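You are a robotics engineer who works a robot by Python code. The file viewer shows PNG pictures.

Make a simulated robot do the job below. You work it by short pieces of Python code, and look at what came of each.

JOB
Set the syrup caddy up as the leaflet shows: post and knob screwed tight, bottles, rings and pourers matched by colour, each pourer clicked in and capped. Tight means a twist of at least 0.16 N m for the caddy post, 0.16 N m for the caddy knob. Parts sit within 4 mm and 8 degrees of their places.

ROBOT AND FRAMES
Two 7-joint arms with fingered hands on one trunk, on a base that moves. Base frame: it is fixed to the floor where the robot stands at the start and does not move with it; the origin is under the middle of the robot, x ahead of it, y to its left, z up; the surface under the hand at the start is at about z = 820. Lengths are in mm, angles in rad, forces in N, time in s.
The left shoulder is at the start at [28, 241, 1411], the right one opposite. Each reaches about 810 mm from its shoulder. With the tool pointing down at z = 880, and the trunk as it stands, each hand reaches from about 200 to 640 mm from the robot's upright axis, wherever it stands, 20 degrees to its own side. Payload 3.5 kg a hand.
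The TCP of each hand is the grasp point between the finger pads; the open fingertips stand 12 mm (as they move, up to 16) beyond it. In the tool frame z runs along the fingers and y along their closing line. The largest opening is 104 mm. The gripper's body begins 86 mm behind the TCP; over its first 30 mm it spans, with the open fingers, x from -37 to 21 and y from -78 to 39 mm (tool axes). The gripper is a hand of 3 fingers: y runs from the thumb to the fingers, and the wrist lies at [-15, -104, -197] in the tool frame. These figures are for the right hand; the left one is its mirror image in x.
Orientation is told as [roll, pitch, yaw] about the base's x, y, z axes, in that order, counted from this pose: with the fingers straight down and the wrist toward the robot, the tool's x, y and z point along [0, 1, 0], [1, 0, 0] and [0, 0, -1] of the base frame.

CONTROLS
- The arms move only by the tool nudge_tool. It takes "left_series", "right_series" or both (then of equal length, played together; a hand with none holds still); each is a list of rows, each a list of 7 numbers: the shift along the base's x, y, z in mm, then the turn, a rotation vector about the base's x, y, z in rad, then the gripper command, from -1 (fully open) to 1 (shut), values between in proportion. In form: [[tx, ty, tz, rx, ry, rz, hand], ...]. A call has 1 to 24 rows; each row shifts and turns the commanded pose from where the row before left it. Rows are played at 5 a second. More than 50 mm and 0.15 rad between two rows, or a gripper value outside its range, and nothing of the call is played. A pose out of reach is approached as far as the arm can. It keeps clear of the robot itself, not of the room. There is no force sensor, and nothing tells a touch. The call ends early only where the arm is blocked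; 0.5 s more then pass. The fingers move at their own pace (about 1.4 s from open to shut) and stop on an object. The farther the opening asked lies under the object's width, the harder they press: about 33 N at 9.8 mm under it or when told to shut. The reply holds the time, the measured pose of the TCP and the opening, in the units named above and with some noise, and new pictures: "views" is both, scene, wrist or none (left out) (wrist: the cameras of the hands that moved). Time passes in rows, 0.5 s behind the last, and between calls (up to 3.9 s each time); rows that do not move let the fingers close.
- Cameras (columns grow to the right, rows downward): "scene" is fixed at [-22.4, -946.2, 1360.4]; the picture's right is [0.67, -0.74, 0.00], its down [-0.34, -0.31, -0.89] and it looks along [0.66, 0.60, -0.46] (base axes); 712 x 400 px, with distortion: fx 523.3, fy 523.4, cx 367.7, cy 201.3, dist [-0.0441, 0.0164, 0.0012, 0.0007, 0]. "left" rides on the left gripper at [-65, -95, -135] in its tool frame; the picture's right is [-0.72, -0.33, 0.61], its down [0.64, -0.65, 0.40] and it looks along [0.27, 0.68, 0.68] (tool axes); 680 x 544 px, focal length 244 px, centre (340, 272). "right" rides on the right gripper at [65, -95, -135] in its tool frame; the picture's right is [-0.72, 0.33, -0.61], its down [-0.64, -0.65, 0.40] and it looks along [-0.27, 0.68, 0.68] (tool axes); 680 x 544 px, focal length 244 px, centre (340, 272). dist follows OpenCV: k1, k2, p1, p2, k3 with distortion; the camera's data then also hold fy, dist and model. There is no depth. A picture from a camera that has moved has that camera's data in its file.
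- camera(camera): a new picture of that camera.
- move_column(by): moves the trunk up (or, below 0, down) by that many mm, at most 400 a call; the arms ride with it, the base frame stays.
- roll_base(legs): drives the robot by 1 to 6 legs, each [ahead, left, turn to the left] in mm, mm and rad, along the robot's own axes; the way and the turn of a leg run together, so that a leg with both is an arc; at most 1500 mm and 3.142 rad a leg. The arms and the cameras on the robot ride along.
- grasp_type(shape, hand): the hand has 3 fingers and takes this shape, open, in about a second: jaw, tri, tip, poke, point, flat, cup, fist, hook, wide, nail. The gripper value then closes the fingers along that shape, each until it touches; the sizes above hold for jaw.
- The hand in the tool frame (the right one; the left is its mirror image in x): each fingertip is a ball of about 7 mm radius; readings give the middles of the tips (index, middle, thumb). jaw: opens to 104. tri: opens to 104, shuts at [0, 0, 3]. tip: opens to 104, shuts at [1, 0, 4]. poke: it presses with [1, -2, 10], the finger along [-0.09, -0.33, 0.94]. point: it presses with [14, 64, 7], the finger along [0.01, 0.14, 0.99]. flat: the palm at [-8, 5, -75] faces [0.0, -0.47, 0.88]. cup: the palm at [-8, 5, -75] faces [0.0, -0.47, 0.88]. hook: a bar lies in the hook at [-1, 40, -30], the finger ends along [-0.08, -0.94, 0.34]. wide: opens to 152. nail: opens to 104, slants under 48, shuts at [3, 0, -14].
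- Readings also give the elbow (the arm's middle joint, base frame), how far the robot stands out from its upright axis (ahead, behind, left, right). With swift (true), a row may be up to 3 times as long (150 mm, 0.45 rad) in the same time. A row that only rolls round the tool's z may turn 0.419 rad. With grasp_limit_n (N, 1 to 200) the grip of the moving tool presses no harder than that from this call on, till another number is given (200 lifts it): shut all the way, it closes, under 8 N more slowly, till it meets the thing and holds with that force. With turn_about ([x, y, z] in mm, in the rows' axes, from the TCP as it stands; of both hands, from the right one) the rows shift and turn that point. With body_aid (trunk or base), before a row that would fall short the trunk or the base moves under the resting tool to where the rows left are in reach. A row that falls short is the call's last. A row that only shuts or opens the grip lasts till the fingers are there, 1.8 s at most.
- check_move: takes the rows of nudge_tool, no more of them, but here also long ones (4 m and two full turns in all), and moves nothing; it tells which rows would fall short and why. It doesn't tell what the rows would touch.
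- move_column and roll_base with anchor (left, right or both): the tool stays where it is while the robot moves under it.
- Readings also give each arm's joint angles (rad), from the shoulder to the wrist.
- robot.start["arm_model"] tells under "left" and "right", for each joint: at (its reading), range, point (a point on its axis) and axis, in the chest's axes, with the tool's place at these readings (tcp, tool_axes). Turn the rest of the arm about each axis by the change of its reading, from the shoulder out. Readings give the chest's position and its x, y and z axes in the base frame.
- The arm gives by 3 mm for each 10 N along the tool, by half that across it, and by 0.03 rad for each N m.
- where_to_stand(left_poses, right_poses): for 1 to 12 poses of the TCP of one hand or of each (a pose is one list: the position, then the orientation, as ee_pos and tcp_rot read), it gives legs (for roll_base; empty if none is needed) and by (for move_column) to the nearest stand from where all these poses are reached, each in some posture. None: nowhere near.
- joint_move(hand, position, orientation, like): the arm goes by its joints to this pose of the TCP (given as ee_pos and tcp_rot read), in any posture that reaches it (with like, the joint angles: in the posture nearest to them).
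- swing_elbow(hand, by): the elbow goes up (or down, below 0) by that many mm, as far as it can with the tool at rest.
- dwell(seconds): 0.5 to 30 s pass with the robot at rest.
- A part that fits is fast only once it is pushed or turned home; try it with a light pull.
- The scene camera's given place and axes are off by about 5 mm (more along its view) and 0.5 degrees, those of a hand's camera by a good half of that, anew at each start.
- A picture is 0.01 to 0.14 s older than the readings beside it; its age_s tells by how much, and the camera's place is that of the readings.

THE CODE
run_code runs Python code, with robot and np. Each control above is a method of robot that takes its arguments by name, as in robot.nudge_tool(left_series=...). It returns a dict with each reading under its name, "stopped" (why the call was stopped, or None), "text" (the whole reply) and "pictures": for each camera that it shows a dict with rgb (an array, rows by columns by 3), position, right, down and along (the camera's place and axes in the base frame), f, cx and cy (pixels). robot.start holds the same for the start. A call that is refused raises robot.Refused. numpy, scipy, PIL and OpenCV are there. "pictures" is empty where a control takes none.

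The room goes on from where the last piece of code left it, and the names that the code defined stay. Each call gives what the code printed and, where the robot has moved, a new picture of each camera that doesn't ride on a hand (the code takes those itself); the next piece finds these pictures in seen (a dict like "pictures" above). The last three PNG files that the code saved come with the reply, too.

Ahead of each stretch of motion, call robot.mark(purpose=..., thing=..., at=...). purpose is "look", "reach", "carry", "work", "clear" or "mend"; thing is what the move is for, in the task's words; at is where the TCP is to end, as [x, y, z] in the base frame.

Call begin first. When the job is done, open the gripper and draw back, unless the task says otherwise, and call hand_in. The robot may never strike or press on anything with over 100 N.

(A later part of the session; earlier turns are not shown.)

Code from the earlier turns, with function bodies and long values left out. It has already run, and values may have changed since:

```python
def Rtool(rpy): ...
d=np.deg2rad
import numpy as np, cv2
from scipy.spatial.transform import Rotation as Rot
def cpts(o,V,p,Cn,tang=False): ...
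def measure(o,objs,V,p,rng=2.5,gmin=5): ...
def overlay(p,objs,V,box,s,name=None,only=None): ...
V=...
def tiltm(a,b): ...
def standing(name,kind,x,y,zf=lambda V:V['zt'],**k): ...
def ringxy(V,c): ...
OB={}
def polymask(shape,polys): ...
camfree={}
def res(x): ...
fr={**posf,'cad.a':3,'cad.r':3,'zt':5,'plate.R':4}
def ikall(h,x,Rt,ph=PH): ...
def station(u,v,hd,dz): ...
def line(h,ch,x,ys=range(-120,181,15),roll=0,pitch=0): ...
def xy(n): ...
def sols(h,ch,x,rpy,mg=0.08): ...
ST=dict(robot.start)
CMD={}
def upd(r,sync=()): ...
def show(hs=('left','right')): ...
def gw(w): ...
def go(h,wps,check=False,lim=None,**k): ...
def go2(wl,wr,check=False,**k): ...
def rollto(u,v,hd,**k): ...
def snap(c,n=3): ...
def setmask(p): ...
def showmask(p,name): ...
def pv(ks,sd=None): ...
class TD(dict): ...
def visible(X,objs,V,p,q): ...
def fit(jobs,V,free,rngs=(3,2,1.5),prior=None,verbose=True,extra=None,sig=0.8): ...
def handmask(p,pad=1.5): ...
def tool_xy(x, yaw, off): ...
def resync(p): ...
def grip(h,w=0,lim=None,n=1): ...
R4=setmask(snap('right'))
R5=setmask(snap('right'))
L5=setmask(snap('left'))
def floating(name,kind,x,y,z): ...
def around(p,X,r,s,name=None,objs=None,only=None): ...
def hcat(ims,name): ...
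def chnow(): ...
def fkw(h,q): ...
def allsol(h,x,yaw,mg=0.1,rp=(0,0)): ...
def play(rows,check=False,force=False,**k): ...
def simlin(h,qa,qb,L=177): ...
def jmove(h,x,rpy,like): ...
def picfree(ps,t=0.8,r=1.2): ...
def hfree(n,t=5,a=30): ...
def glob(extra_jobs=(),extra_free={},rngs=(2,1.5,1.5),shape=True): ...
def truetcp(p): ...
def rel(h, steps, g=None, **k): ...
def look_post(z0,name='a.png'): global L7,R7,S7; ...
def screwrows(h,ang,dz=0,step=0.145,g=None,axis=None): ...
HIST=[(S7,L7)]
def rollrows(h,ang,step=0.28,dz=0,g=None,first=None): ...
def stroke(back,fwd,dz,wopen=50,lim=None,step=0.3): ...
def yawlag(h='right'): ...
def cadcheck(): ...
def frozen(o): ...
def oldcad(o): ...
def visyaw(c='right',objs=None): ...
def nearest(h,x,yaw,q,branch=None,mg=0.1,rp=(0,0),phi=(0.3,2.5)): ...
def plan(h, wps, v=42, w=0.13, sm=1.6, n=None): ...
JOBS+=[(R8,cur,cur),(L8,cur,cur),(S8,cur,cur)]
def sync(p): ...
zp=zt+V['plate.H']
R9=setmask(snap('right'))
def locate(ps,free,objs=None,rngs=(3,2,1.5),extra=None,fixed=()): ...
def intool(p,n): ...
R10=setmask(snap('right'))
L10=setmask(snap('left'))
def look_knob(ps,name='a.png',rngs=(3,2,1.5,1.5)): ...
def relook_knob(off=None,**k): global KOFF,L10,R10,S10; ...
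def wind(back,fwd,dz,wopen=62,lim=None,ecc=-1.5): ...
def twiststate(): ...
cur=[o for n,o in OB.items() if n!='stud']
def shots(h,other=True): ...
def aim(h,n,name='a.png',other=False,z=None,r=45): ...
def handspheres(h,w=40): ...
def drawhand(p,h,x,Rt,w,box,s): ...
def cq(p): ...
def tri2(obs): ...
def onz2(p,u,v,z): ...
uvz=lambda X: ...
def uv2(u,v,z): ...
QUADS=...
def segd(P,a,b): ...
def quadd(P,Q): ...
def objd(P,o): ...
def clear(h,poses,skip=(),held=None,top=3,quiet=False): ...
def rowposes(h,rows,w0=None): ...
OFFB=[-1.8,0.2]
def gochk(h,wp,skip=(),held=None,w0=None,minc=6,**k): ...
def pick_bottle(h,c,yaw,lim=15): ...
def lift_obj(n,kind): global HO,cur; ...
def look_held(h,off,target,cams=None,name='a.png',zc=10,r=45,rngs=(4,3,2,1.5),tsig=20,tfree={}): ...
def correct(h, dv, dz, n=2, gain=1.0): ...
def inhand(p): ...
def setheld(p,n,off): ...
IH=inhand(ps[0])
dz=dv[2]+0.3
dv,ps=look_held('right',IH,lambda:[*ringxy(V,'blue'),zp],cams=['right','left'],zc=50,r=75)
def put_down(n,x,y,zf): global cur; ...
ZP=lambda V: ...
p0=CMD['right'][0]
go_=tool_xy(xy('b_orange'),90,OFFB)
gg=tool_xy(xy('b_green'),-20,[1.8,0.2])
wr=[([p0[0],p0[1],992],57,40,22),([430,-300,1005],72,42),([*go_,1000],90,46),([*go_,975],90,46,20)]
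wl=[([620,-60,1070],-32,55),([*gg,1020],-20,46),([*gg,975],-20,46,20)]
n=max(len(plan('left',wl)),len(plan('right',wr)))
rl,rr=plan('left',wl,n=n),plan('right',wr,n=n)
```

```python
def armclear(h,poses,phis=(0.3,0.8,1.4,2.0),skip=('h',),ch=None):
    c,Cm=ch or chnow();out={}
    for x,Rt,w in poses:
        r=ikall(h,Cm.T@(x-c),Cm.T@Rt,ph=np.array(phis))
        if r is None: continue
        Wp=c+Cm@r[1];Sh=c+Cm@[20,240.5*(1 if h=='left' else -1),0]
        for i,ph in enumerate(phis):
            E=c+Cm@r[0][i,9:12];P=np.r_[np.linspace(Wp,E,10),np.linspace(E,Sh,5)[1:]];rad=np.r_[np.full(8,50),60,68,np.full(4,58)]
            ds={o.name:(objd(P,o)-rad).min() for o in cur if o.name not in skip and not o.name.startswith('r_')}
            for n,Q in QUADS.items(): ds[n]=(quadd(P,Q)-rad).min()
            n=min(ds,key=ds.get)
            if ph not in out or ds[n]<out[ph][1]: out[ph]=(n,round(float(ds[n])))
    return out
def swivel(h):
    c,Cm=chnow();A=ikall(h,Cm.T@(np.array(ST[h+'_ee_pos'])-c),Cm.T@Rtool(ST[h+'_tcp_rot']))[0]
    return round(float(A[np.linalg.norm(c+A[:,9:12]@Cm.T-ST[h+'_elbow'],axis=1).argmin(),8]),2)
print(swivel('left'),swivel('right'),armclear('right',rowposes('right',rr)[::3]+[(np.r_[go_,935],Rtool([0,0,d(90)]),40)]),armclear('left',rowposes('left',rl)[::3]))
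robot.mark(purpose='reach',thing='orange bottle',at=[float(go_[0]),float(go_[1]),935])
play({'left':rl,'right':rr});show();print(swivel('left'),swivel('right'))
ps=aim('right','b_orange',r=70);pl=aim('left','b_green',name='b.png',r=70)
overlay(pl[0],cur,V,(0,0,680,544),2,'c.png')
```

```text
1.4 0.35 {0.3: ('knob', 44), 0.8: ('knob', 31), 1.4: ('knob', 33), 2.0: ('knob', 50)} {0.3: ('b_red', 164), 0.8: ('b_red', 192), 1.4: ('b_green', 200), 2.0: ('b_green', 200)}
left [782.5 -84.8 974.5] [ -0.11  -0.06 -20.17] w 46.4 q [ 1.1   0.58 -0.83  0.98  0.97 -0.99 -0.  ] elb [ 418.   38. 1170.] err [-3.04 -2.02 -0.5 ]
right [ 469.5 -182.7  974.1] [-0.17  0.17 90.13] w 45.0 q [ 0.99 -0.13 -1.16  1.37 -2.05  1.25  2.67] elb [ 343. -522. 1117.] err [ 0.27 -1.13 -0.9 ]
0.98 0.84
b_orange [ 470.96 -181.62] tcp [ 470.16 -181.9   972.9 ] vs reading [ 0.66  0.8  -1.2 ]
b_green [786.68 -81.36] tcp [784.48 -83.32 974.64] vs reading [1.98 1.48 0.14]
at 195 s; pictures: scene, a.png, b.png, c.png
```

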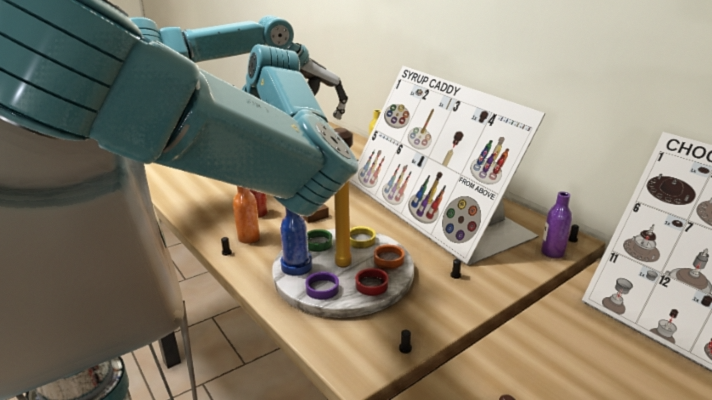

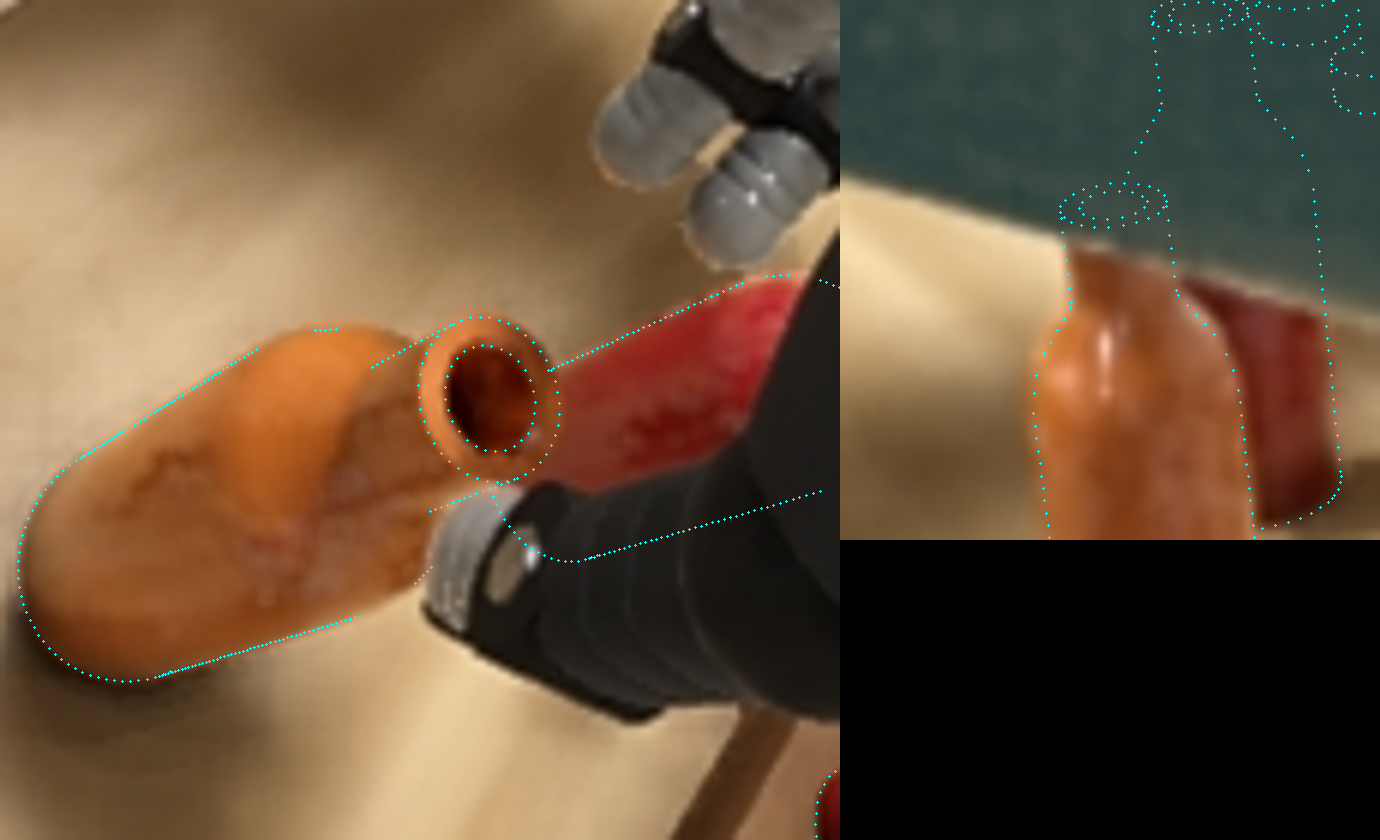

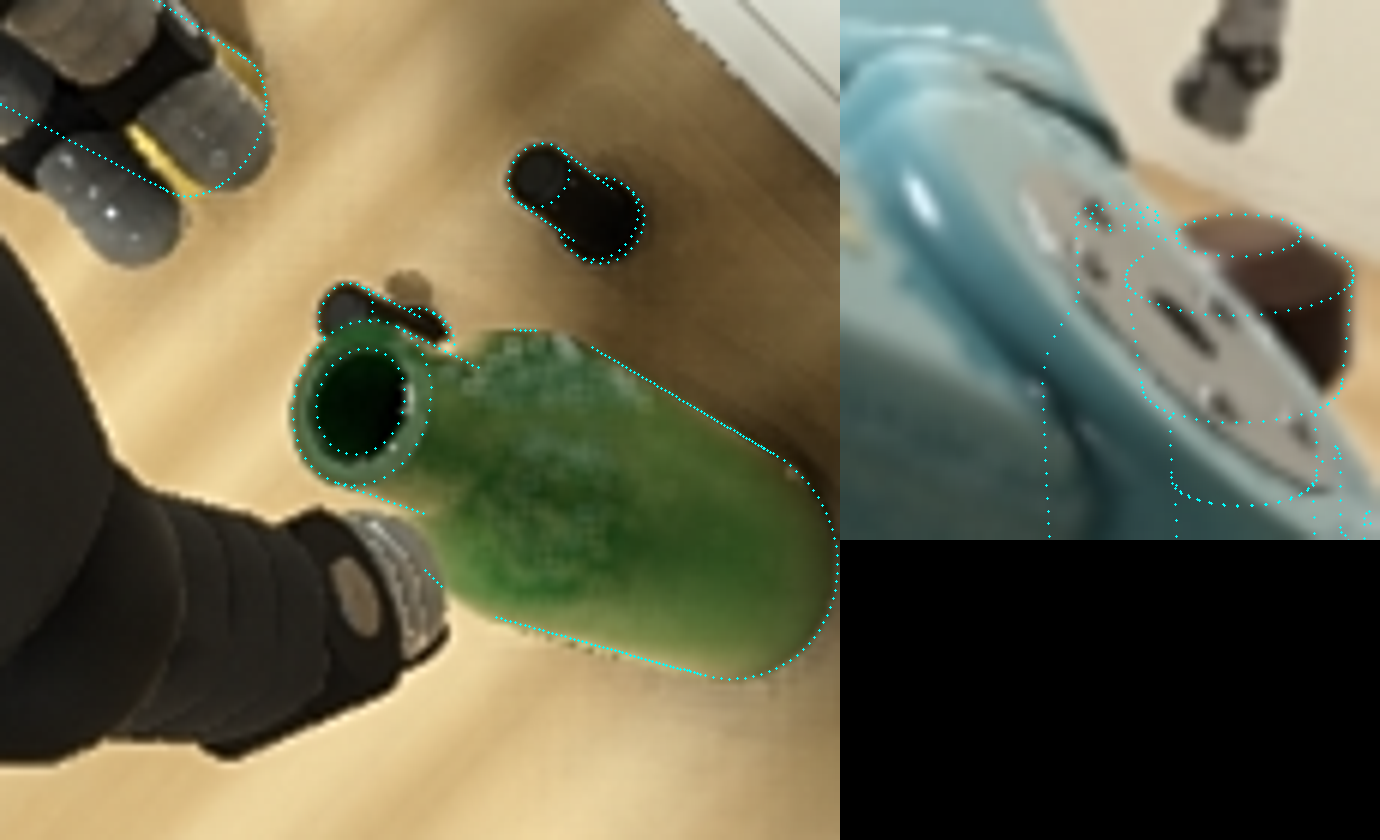

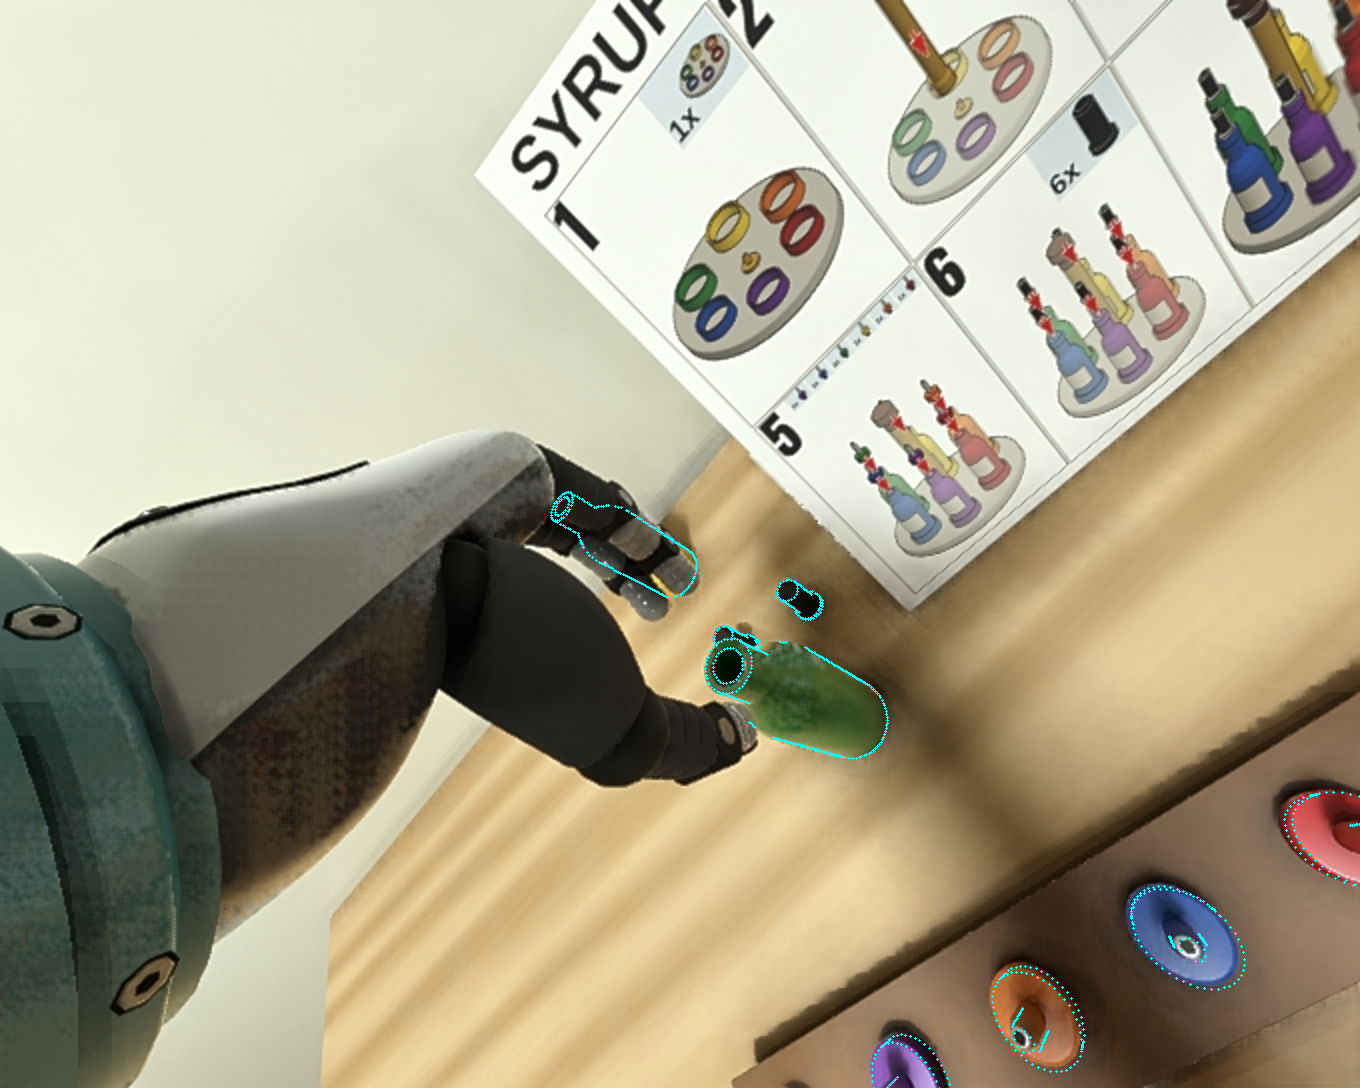

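```python
ALL=[j[0] for j in JOBS if j[0]['cam']!='scene' and 'st' in j[0]]+[h_[1] for h_ in HIST]+[R4,R5,L5,R7,R9,R10,L10,ps[0],pl[0]]
for c in ('left','right'):
    D=np.array([Rtool(p['st'][c+'_tcp_rot']).T@(p['position']-p['st'][c+'_ee_pos']) for p in ALL if p['cam']==c]);print(c,len(D),D.mean(0),D.std(0))
cur_now=list(cur)
JOBS+=[(ps[0],cur_now,cur_now),(pl[0],cur_now,cur_now)]
fr.update({'b_blue_s.x':3.,'b_blue_s.y':3.})
sd=glob(extra_free={'post.seat':1.},rngs=(2,1.5,1.5))
pv(['cad.x','cad.y','cad.a','zt','b_blue_s.x','b_blue_s.y','b_green.x','b_green.y','b_orange.x','b_orange.y','pourer.R','pourer.h','pourer.r','pourer.H','board.H','cap.R','cap.r','cap.H']+list(camfree),sd)
zt=V['zt'];zp=ZP(V)
for p in (ps[0],pl[0]): print(truetcp(p)[0]-ST[p['cam']+'_ee_pos']);sync(p)
```

```text
left 14 [ -63.67  -94.69 -134.64] [0.58 0.98 0.48]
right 11 [  64.93  -94.81 -134.48] [0.93 0.81 0.72]
n 18901 med|r| 0.251
cad.x 514.3(0.4), cad.y -403.0(0.4), cad.a 79.9(0.1), zt 820.9(1.5), b_blue_s.x 451.7(3.0), b_blue_s.y -350.3(3.0), b_green.x 786.7(0.7), b_green.y -80.7(0.7), b_orange.x 471.0(0.5), b_orange.y -181.3(0.5), pourer.R 12.2(0.0), pourer.h 11.0(0.2), pourer.r 3.7(0.0), pourer.H 37.5(0.2), board.H 24.9(0.2), cap.R 9.3(0.1), cap.r 7.0(0.0), cap.H 32.2(0.2), scene.t0 1.0(0.8), scene.r0 -0.8(0.4), scene.t1 -0.5(1.4), scene.r1 1.6(1.0), scene.t2 -12.0(1.1), scene.r2 -1.9(0.6), left.t0 2.3(1.0), left.r0 -2.1(0.9), left.t1 -2.6(0.8), left.r1 -8.3(0.9), left.t2 1.5(1.1), left.r2 -1.0(0.9), right.t0 -0.3(1.0), right.r0 -1.9(0.9), right.t1 0.6(0.7), right.r1 4.3(0.7), right.t2 0.4(1.0), right.r2 1.8(0.9)
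[ 0.44  1.08 -1.28]
[2.   1.82 0.18]
at 195 s; pictures: none, as the robot has not moved
```

```python
pick_bottle('right','orange',90,18);lift_obj('b_orange','bottle')
g=tool_xy(ringxy(V,'orange'),85,OFFB);p0=CMD['right'][0]
robot.mark(purpose='carry',thing='orange bottle',at=[float(g[0]),float(g[1]),float(zp+114)])
wp=[([p0[0],p0[1],975],90,0,25),([400,-250,1002],92,0),([378,-340,1002],90,0),([400,-440,1002],88,0),([500,-510,1002],85,0),([g[0]-15,g[1]-25,1000],85,0),([*g,996],85,0,20),([*g,zp+15+7+114],85,0,10)]
rows=plan('right',wp,v=36);print(len(rows));print(armclear('right',rowposes('right',rows)[::3]))
gochk('right',wp,skip=('h','table'),held=('bottle',114),w0=20,minc=4,v=36);show(['right']);print(ST['right_fingertips'])
dv,ps=look_held('right',[*OFFB,114],lambda:[*ringxy(V,'orange'),zp],cams=['right','scene'],zc=60,r=75,tsig=40,rngs=(5,4,3,2,1.5))
```

```text
clear: [('b_red', 55.5, [469.0, -181.0, 935.0]), ('knob', 58.3, [469.0, -181.0, 935.0]), ('post', 85.4, [469.0, -181.0, 935.0])]
13.3 [[5.7, 11.8, 3.8], [-11.4, 14.7, 3.4], [0.5, -18.1, 2.6]]
21
{0.3: ('knob', 45), 0.8: ('knob', 32), 1.4: ('knob', 36), 2.0: ('knob', 52)}
clear: [('r_orange', 4.5, [575.0, -456.0, 977.0]), ('plate', 8.4, [575.0, -456.0, 977.0]), ('r_red', 17.1, [524.0, -497.0, 1001.0])]
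right [ 575.7 -456.4  978.5] [ 0.17 -0.17 85.03] w 12.0 q [ 1.16  0.44 -1.13  1.27 -1.52  1.25  2.16] elb [ 335. -692. 1168.] err [ 0.47 -0.53  1.07]
[[5.7, 11.8, 3.8], [-12.3, 13.2, 4.3], [0.8, -16.0, 3.1]]
held-target [-0.76 -1.61 21.07] sd [0.25 0.24 0.56] tilt -19 41 in tool [ -0.22  -2.1  115.49] tcp-cmd [ 1.18 -0.04  0.58]
at 202 s; pictures: scene, a.png
```

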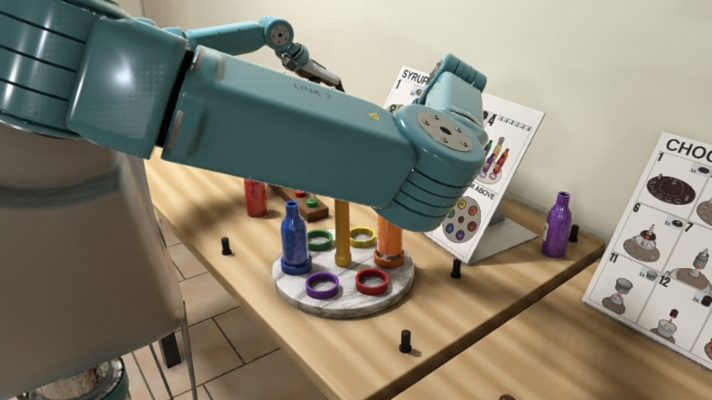

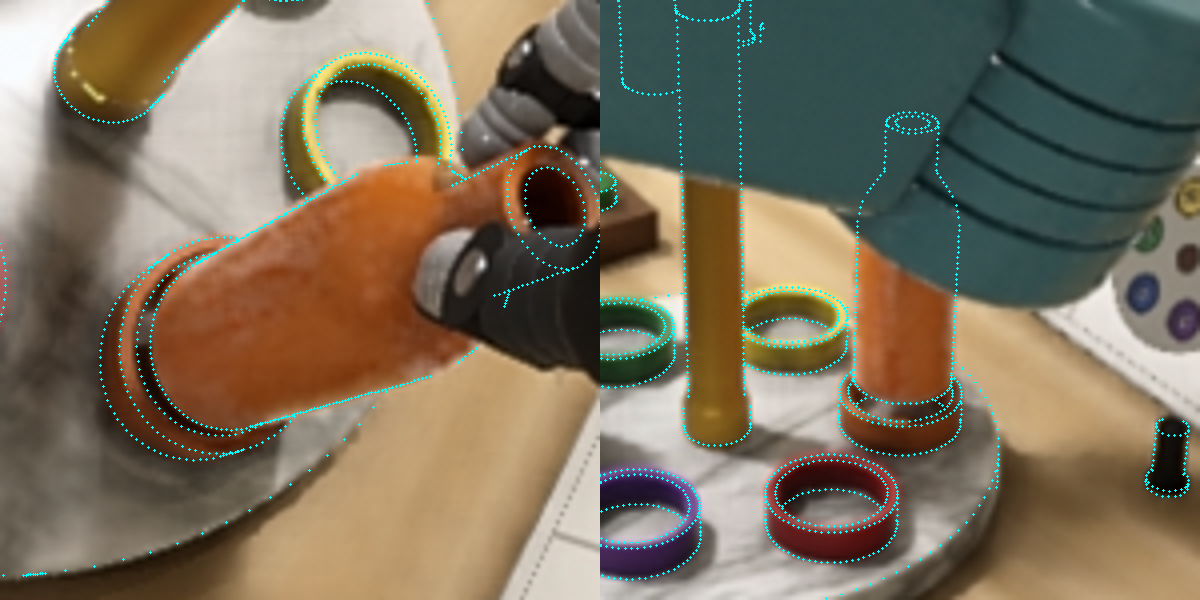

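```python
def seat_bottle(h,c,cams):
    global ps,dv
    IH=inhand(ps[0]);dz=dv[2]-3+0.3
    rel(h,correct(h,dv,-3)+[(0,0,-0.14*dz),(0,0,-0.2*dz),(0,0,-0.26*dz),(0,0,-0.25*dz),(0,0,-0.15*dz)])
    dv,ps=look_held(h,IH,lambda:[*ringxy(V,c),zp],cams=cams,zc=50,r=75)
seat_bottle('right','orange',['right','scene']);show(['right'])
```

```text
held-target [-0.86 -1.12 -0.76] sd [0.59 0.6  0.92] tilt -14 -6 in tool [ -0.57  -2.69 116.08] tcp-cmd [0.09 0.17 0.71]
right [ 571.1 -456.8  958.3] [-2.18 -1.15 85.08] w 12.0 q [ 1.1   0.47 -1.13  1.32 -1.55  1.19  2.13] elb [ 324. -698. 1156.] err [-0.15 -0.39  2.32]
at 204 s; pictures: scene, a.png
```

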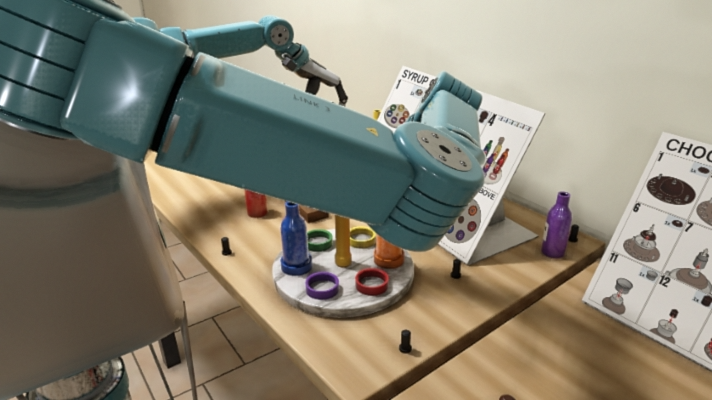

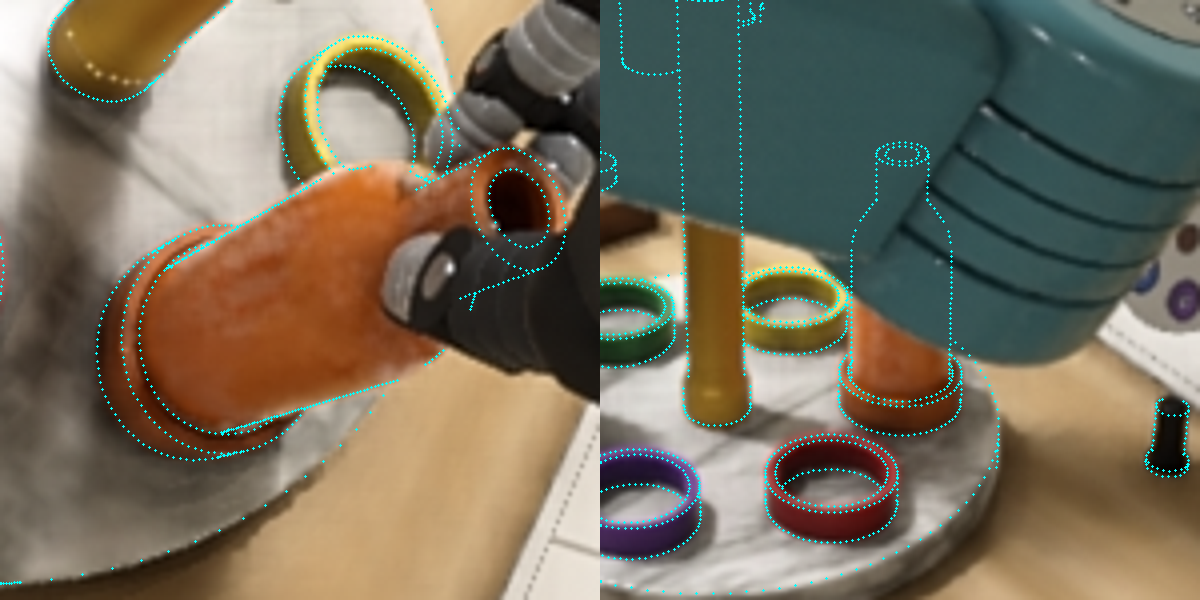

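```python
robot.mark(purpose='clear',thing='orange bottle',at=[560,-560,1060])
grip('right',40);put_down('b_orange',*ringxy(V,'orange'),ZP)
OFFB=[-3.0,0.5];FOOT=[0.,-2.0]
p0=CMD['right'][0];gg=tool_xy(xy('b_green'),-20,[3.0,0.5])
wr=[([p0[0],p0[1],995],85,40,22),([550,-570,1050],68,46)]
wl=[([*gg,960],-20,44,10),([*gg,zt+114],-20,40,10)]
def go2chk(wl,wr,skipl=(),skipr=(),heldl=None,heldr=None,minc=4,**k):
    n=max(len(plan('left',wl,**k)),len(plan('right',wr,**k)));rl,rr=plan('left',wl,n=n,**k),plan('right',wr,n=n,**k)
    a=clear('left',rowposes('left',rl,20 if heldl else None),skipl,heldl);b=clear('right',rowposes('right',rr,20 if heldr else None),skipr,heldr)
    if min(a[0][1][0],b[0][1][0])<minc: raise RuntimeError('too close')
    return play({'left':rl,'right':rr})
robot.mark(purpose='reach',thing='green bottle',at=[float(gg[0]),float(gg[1]),935])
go2chk(wl,wr,skipl=('b_green',),skipr=('b_orange_s',));show()
qn=np.array(ST['right_joint angles']);print(swivel('right'))
for xb,yb in [([600,-640,1060],25),([560,-620,1060],40)]:
  A=nearest('right',xb,yb,qn,0)
  for ph in (1.2,1.7,2.1):
    a=A[np.abs(A[:,8]-ph).argmin()];o=simlin('right',qn,a[:7],0);dev=np.linalg.norm(o[:,:3]-np.linspace(o[0,:3],o[-1,:3],21),axis=1).max()
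    print(xb,yb,a[:9],'mid',o[10,[0,1,2,6]].round(),'min z',o[:,2].min().round(),'dev',dev.round())
```

```text
clear: [('leaflet', 67.0, [785.0, -83.0, 935.0]), ('c3', 81.2, [785.0, -83.0, 935.0]), ('c2', 86.2, [785.0, -83.0, 935.0])]
clear: [('knob', 24.0, [571.0, -457.0, 979.0]), ('post', 28.7, [571.0, -456.0, 959.0]), ('r_orange', 91.4, [571.0, -456.0, 959.0])]
left [783.8 -84.7 936.2] [ -0.11  -0.06 -20.17] w 40.7 q [ 1.06  0.54 -0.82  0.88  0.97 -0.9  -0.06] elb [ 417.   28. 1154.] err [-1.42 -1.31  1.34]
right [ 550.9 -571.6 1052.1] [ 0.11  0.17 67.95] w 43.8 q [ 1.18  0.81 -1.02  1.58 -1.48  1.27  2.44] elb [ 271. -782. 1204.] err [ 0.9 -1.6  2.1]
1.19
[600, -640, 1060] 25 [ 1.15  0.88 -0.96  1.61  1.25 -1.15  0.02  0.86  1.19] mid [ 705. -563. 1266.   66.] min z 1052.0 dev 251.0
[600, -640, 1060] 25 [ 1.69  0.95 -1.75  1.61  1.54 -0.79  0.1   0.82  1.68] mid [ 672. -508. 1235.   57.] min z 1052.0 dev 226.0
[600, -640, 1060] 25 [ 2.1   0.81 -2.37  1.61  1.88 -0.48  0.03  0.2   2.09] mid [ 634. -448. 1207.   51.] min z 1052.0 dev 226.0
[560, -620, 1060] 40 [ 1.09  0.93 -0.91  1.71  1.41 -1.18 -0.22  0.8   1.19] mid [ 694. -565. 1267.   67.] min z 1052.0 dev 255.0
[560, -620, 1060] 40 [ 1.71  1.02 -1.76  1.71  1.72 -0.8  -0.22  0.8   1.68] mid [ 662. -508. 1241.   59.] min z 1052.0 dev 231.0
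[560, -620, 1060] 40 [ 2.16  0.86 -2.42  1.71  2.13 -0.49 -0.4   0.14  2.09] mid [ 627. -447. 1218.   54.] min z 1052.0 dev 232.0
at 207 s; pictures: scene
```

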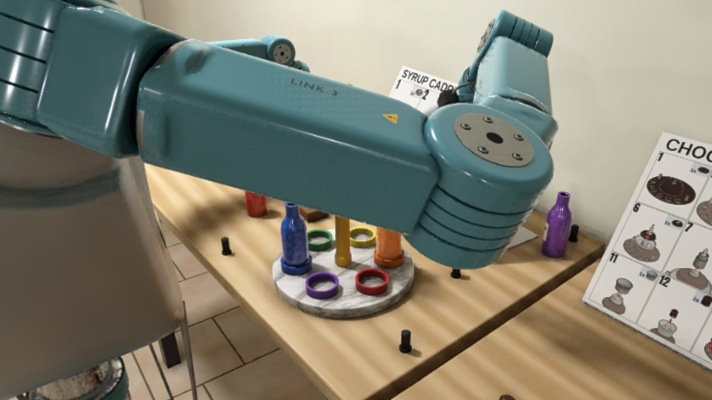

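```python
robot.mark(purpose='reach',thing='purple bottle',at=[590,-630,1060])
r=upd(robot.swing_elbow(hand='right',by=150));show(['right'])
qn=np.array(ST['right_joint angles']);print(swivel('right'))
for xb,yb in [([590,-630,1060],25),([560,-610,1060],30)]:
  A=nearest('right',xb,yb,qn,0)
  for ph in (1.7,1.9,2.1):
    a=A[np.abs(A[:,8]-ph).argmin()];o=simlin('right',qn,a[:7],0);dev=np.linalg.norm(o[:,:3]-np.linspace(o[0,:3],o[-1,:3],21),axis=1).max()
    print(xb,yb,a[:9],'mid',o[10,[0,1,2,6]].round(),'min z',o[:,2].min().round(),'dev',dev.round())
    clear('right',[(*fkw('right',qn*(1-t)+a[:7]*t)[:2],46) for t in np.linspace(0,1,15)])
```

```text
right [ 551.1 -571.2 1052.5] [ 0.11  0.17 67.95] w 43.8 q [ 1.99  0.78 -2.24  1.58 -0.71  0.73  2.11] elb [ 286. -776. 1348.] err [ 1.1 -1.2  2.5]
2.02
[590, -630, 1060] 25 [ 1.69  0.97 -1.75  1.67  1.49 -0.79  0.16  0.81  1.68] mid [ 684. -564. 1153.   38.] min z 1052.0 dev 154.0
clear: [('knob', 98.2, [569.0, -545.0, 1071.0]), ('b_orange_s', 105.4, [549.0, -571.0, 1052.0]), ('post', 111.2, [569.0, -545.0, 1071.0])]
[590, -630, 1060] 25 [ 1.93  0.92 -2.09  1.67  1.62 -0.63  0.17  0.47  1.88] mid [ 671. -565. 1144.   34.] min z 1052.0 dev 139.0
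clear: [('knob', 99.2, [566.0, -549.0, 1070.0]), ('b_orange_s', 105.4, [549.0, -571.0, 1052.0]), ('post', 112.3, [566.0, -549.0, 1070.0])]
[590, -630, 1060] 25 [ 2.12  0.82 -2.38  1.67  1.79 -0.47  0.13  0.19  2.09] mid [ 659. -559. 1135.   31.] min z 1052.0 dev 126.0
clear: [('knob', 98.1, [578.0, -536.0, 1086.0]), ('b_orange_s', 105.4, [549.0, -571.0, 1052.0]), ('post', 111.4, [562.0, -550.0, 1069.0])]
[560, -610, 1060] 30 [ 1.71  1.02 -1.76  1.81  1.48 -0.79  0.16  0.71  1.68] mid [ 666. -551. 1150.   37.] min z 1052.0 dev 151.0
clear: [('knob', 95.3, [585.0, -526.0, 1091.0]), ('b_orange_s', 105.4, [549.0, -571.0, 1052.0]), ('post', 108.5, [566.0, -544.0, 1071.0])]
[560, -610, 1060] 30 [ 1.98  0.96 -2.13  1.81  1.59 -0.62  0.17  0.44  1.88] mid [ 653. -552. 1142.   34.] min z 1052.0 dev 136.0
clear: [('knob', 95.8, [579.0, -532.0, 1088.0]), ('b_orange_s', 105.4, [549.0, -571.0, 1052.0]), ('post', 110.1, [563.0, -548.0, 1070.0])]
[560, -610, 1060] 30 [ 2.17  0.86 -2.42  1.81  1.74 -0.45  0.14  0.15  2.09] mid [ 639. -545. 1134.   31.] min z 1052.0 dev 123.0
clear: [('knob', 92.7, [572.0, -534.0, 1085.0]), ('b_orange_s', 105.4, [549.0, -571.0, 1052.0]), ('post', 108.8, [572.0, -534.0, 1085.0])]
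at 209 s; pictures: scene
```

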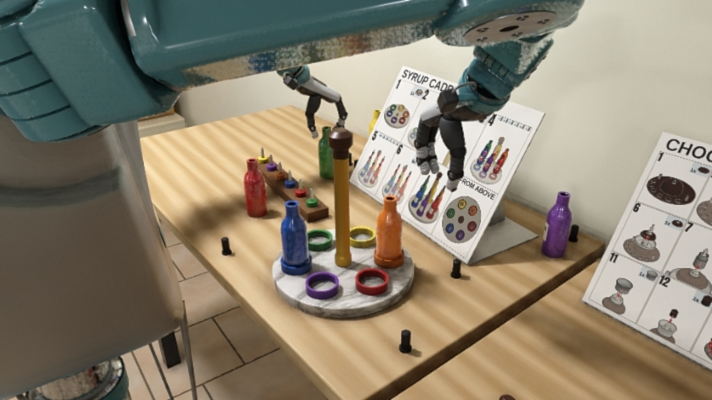

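```python
xb,yb=[570,-640,1060],45
A=nearest('right',xb,yb,qn,0);a=A[np.abs(A[:,8]-1.9).argmin()];print(a[:9])
res=clear('right',[(*fkw('right',qn*(1-t)+a[:7]*t)[:2],46) for t in np.linspace(0,1,15)]);assert res[0][1][0]>60
jmove('right',xb,[0,0,yb],a[:7]);show(['right'])
robot.mark(purpose='reach',thing='green bottle',at=[float(gg[0]),float(gg[1]),935])
grip('left',0,18);print(ST['left_grip_width'],ST['left_fingertips']);lift_obj('b_green','bottle')
g=tool_xy(ringxy(V,'green'),-30,[0,-2]);p0=CMD['left'][0]
robot.mark(purpose='carry',thing='green bottle',at=[float(g[0]),float(g[1]),float(zp+114)])
wp=[([p0[0],p0[1],975],-20,0,25),([740,-120,1020],-22,0),([600,-250,1020],-28,0),([g[0]+8,g[1]+12,1005],-30,0),([*g,996],-30,0,20),([*g,zp+15+7+114],-30,0,10)]
rows=plan('left',wp,v=36);print(len(rows));print(armclear('left',rowposes('left',rows)[::3]))
gochk('left',wp,skip=('h','table'),held=('bottle',114),w0=20,minc=2,v=36);show(['left']);print(ST['left_fingertips'])
dv,ps=look_held('left',(np.array([0,-2,114.]),np.array([0.02,0.022,-1])),lambda:[*ringxy(V,'green'),zp],cams=['left','scene','right'],zc=60,r=75,tsig=40,rngs=(5,4,3,2,1.5))
```

```text
[ 1.93  0.95 -2.11  1.58  2.09 -0.7  -0.57  0.46  1.88]
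clear: [('knob', 101.2, [569.0, -549.0, 1073.0]), ('b_orange_s', 105.4, [549.0, -571.0, 1052.0]), ('post', 114.4, [569.0, -549.0, 1073.0])]
right [ 569.8 -640.1 1060.8] [-0.06  0.17 45.09] w 43.9 q [ 1.87  0.97 -2.01  1.58  2.02 -0.74 -0.54] elb [ 247. -808. 1322.] err [-0.2 -0.1  0.8]
14.6 [[-6.3, 11.1, 3.0], [11.4, 14.4, 3.6], [0.1, -15.9, 2.6]]
16
{0.3: ('knob', 118), 0.8: ('knob', 118), 1.4: ('knob', 118), 2.0: ('knob', 118)}
clear: [('r_green', 4.3, [530.0, -323.0, 977.0]), ('plate', 8.4, [530.0, -323.0, 977.0]), ('p_green', 13.4, [637.0, -215.0, 1020.0])]
left [ 529.6 -324.5  977.9] [  0.     0.   -30.14] w 13.2 q [ 0.87  0.46 -1.1   2.03  0.47 -1.48  0.86] elb [ 390.    4. 1100.] err [-0.84 -1.25  0.47]
[[-6.1, 9.0, 3.1], [10.5, 14.6, 4.1], [-0.9, -14.0, 2.2]]
held-target [-2.2   0.78 21.49] sd [0.2  0.16 0.29] tilt -23 49 in tool [  0.09  -4.7  114.36] tcp-cmd [ 0.15 -0.5  -0.15]
at 218 s; pictures: scene, a.png
```

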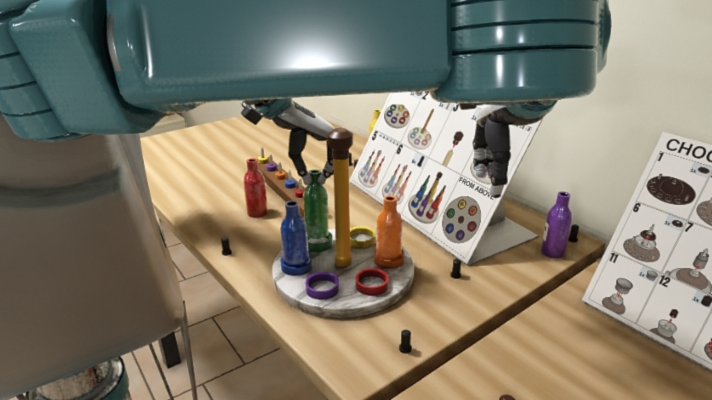

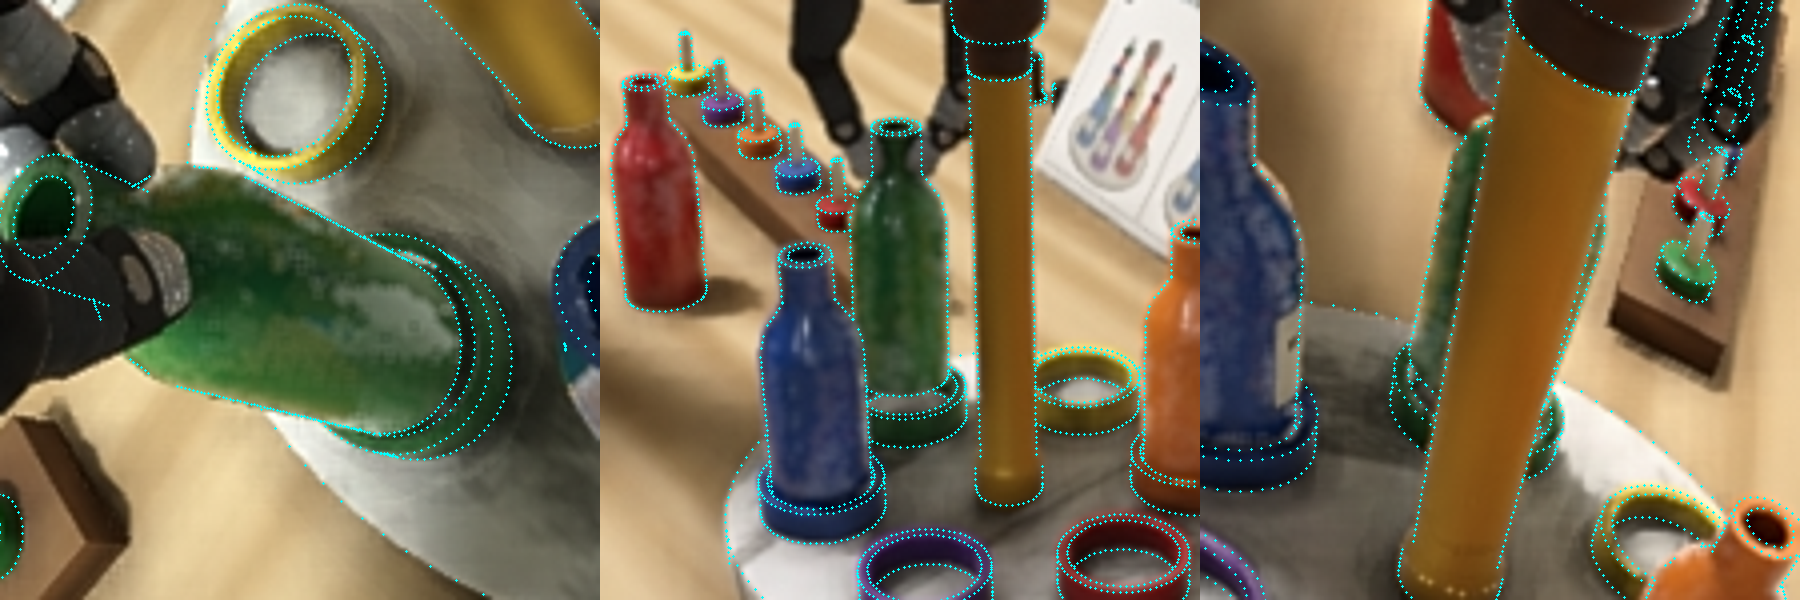

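```python
seat_bottle('left','green',['left','scene'])
assert abs(dv[2])<2.5 and np.hypot(*dv[:2])<2.5
robot.mark(purpose='clear',thing='green bottle',at=[530,-300,1000])
grip('left',40);put_down('b_green',*ringxy(V,'green'),ZP)
OFFB=[-1.5,0.5];p0=CMD['left'][0];yr=0;g=tool_xy(xy('b_red'),yr,[1.5,0.5])
robot.mark(purpose='reach',thing='red bottle',at=[float(g[0]),float(g[1]),935])
gochk('left',[([p0[0],p0[1],995],-30,40,22),([535,-220,1002],-15,44),([*g,998],yr,46),([*g,975],yr,46,20)],skip=('b_green_s',));show(['left'])
ps=aim('left','b_red',name='b.png',r=70)
```

```text
held-target [-1.31 -0.08  0.14] sd [0.62 0.24 0.49] tilt -1 2 in tool [ -0.32  -5.71 113.57] tcp-cmd [ 0.05 -0.59 -0.44]
clear: [('b_red', 25.0, [545.0, -113.0, 975.0]), ('knob', 30.0, [527.0, -326.0, 971.0]), ('post', 33.9, [527.0, -327.0, 959.0])]
left [ 543.5 -113.8  977.3] [ 0.06  0.11 -0.34] w 45.2 q [ 0.63  1.   -0.85  2.27  0.48 -1.47  1.16] elb [ 311.  149. 1146.] err [-1.46 -1.27  2.3 ]
b_red [ 545.31 -111.2 ] tcp [ 544.   -112.2   975.88] vs reading [ 0.5   1.6  -1.42]
at 224 s; pictures: scene, a.png, b.png
```

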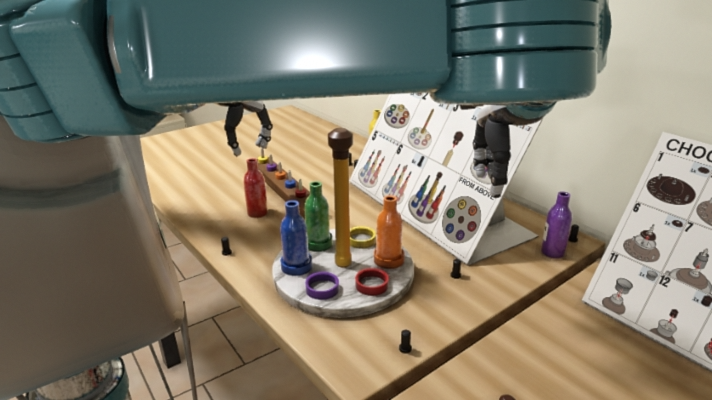

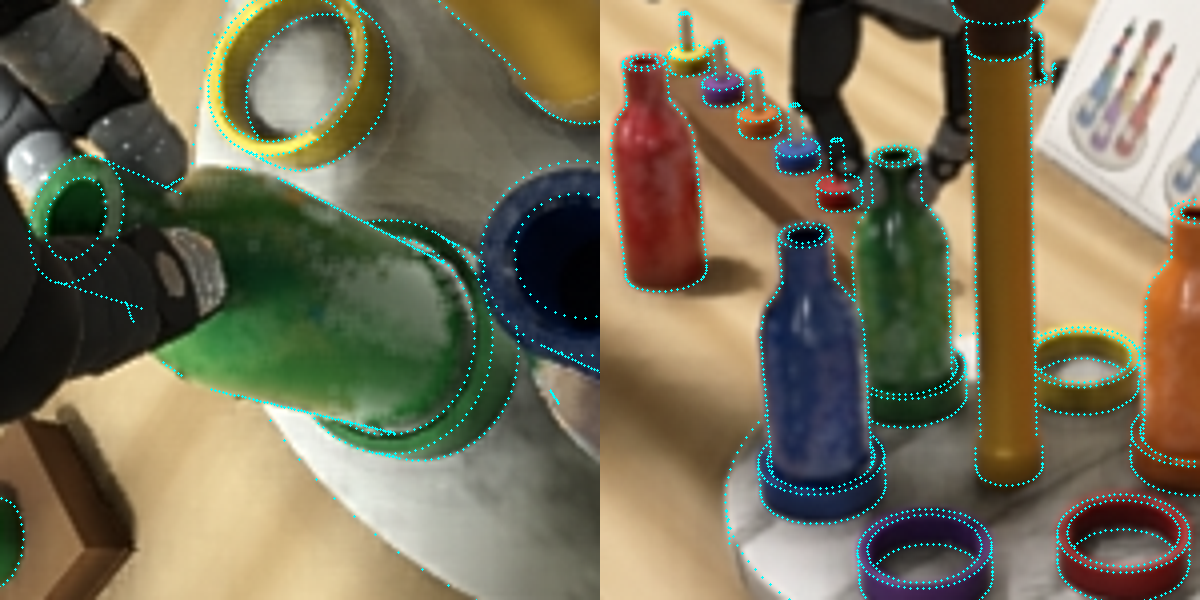

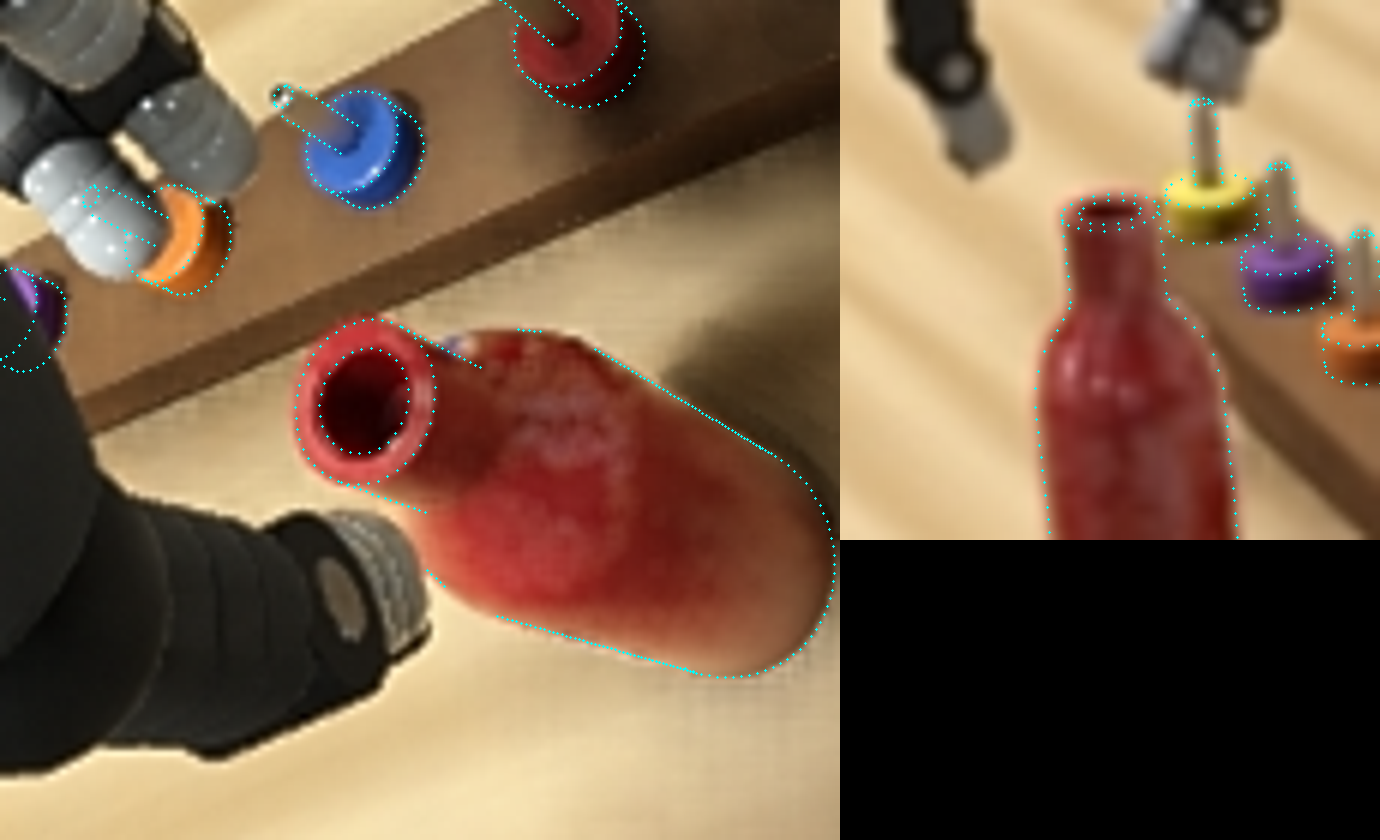

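```python
pick_bottle('left','red',0,13);lift_obj('b_red','bottle')
yf=0;g=tool_xy(ringxy(V,'red'),yf,[0,-3]);p0=CMD['left'][0]
robot.mark(purpose='carry',thing='red bottle',at=[float(g[0]),float(g[1]),float(zp+114)])
cands={}
for ym in (-20,-45,-65):
    cands[ym]=[([p0[0],p0[1],975],0,0,25),([440,-230,1005],ym*0.7,0),([388,-340,1005],ym,0),([405,-430,1005],ym*0.7,0),([g[0]-25,g[1]-2,1002],yf,0),([*g,996],yf,0,20),([*g,zp+15+7+114],yf,0,10)]
    rows=plan('left',cands[ym],v=36);print(ym,len(rows),armclear('left',rowposes('left',rows)[::3]));clear('left',rowposes('left',rows,20),('h','table','r_red','plate'),('bottle',114));print(play({'left':rows},check=True).split('\n')[0])
```

```text
clear: [('p_red', 77.6, [545.0, -113.0, 935.0]), ('p_blue', 83.4, [545.0, -113.0, 935.0]), ('board', 88.7, [545.0, -113.0, 935.0])]
13.6 [[-5.7, 12.6, 4.1], [11.7, 15.2, 3.4], [0.1, -15.6, 2.6]]
-20 20 {0.3: ('knob', 86), 0.8: ('knob', 77), 1.4: ('knob', 81), 2.0: ('knob', 93)}
clear: [('b_blue_s', 15.3, [395.0, -337.0, 1005.0]), ('r_purple', 19.5, [439.0, -456.0, 1004.0]), ('knob', 24.8, [503.0, -484.0, 985.0])]
left hand would fall short: row 7, 11 (row 7: joint 4 at its end (1 is at the shoulder); short by 11.0 mm and 0.017 rad; another posture of the arm reaches the last pose; with body_aid the robot looks for a place from which the rows are in reach)
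-45 21 {0.3: ('knob', 87), 0.8: ('knob', 79), 1.4: ('knob', 83), 2.0: ('knob', 96)}
clear: [('b_blue_s', 14.9, [394.0, -349.0, 1005.0]), ('r_purple', 19.4, [443.0, -459.0, 1003.0]), ('knob', 24.8, [503.0, -484.0, 985.0])]
left hand would fall short: row 7, 10, 11 (row 7: joint 4 at its end (1 is at the shoulder); short by 12.0 mm and 0.035 rad; another posture of the arm reaches the last pose; with body_aid the robot looks for a place from which the rows are in reach)
-65 25 {0.3: ('knob', 86), 0.8: ('knob', 78), 1.4: ('knob', 82), 2.0: ('knob', 94)}
clear: [('b_blue_s', 15.1, [393.0, -354.0, 1005.0]), ('r_purple', 19.4, [443.0, -459.0, 1003.0]), ('knob', 24.8, [503.0, -484.0, 985.0])]
left hand would fall short: row 13, 14, 15 (row 13: the arm would meet the robot's body; short by 29.0 mm and 0.052 rad; another posture of the arm reaches the last pose; with body_aid the robot looks for a place from which the rows are in reach)
at 227 s; pictures: scene
```

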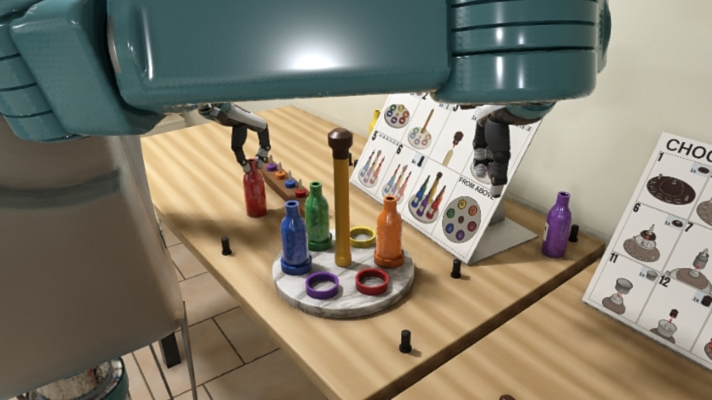

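```python
wp=[([p0[0],p0[1],985],0,0,28),([520,-190,1100],0,0),([470,-300,1108],0,0),([450,-400,1108],0,0),([468,-455,1085],0,0),([g[0]-6,g[1]-2,1030],yf,0),([*g,1000],yf,0,25),([*g,zp+15+7+114],yf,0,10)]
rows=plan('left',wp,v=38);print(len(rows),armclear('left',rowposes('left',rows)[::3]))
gochk('left',wp,skip=('h','table','r_red','plate'),held=('bottle',114),w0=20,minc=10,v=38);show(['left']);print(ST['left_fingertips'])
dv,ps=look_held('left',(np.array([0,-3,114.]),np.array([0.02,0.03,-1])),lambda:[*ringxy(V,'red'),zp],cams=['left','scene','right'],zc=60,r=75,tsig=40,rngs=(5,4,3,2,1.5))
```

```text
20 {0.3: ('knob', 86), 0.8: ('knob', 77), 1.4: ('knob', 81), 2.0: ('knob', 93)}
clear: [('b_blue_s', 13.9, [459.0, -355.0, 1108.0]), ('knob', 14.8, [465.0, -440.0, 1088.0]), ('post', 24.6, [456.0, -409.0, 1102.0])]
left [ 501.9 -486.   976.4] [ 0.11 -0.06 -0.11] w 13.0 q [ 1.33 -0.17 -1.64  1.45  0.64 -1.66  1.77] elb [ 425. -196. 1197.] err [-1.03 -2.27 -1.03]
[[-5.4, 11.9, 3.4], [11.9, 14.9, 5.2], [0.4, -14.4, 2.6]]
held-target [-1.16 -2.63 21.31] sd [0.15 0.16 0.32] tilt -50 26 in tool [ -2.73  -4.24 113.72] tcp-cmd [-0.31  0.04 -0.95]
at 231 s; pictures: scene, a.png
```

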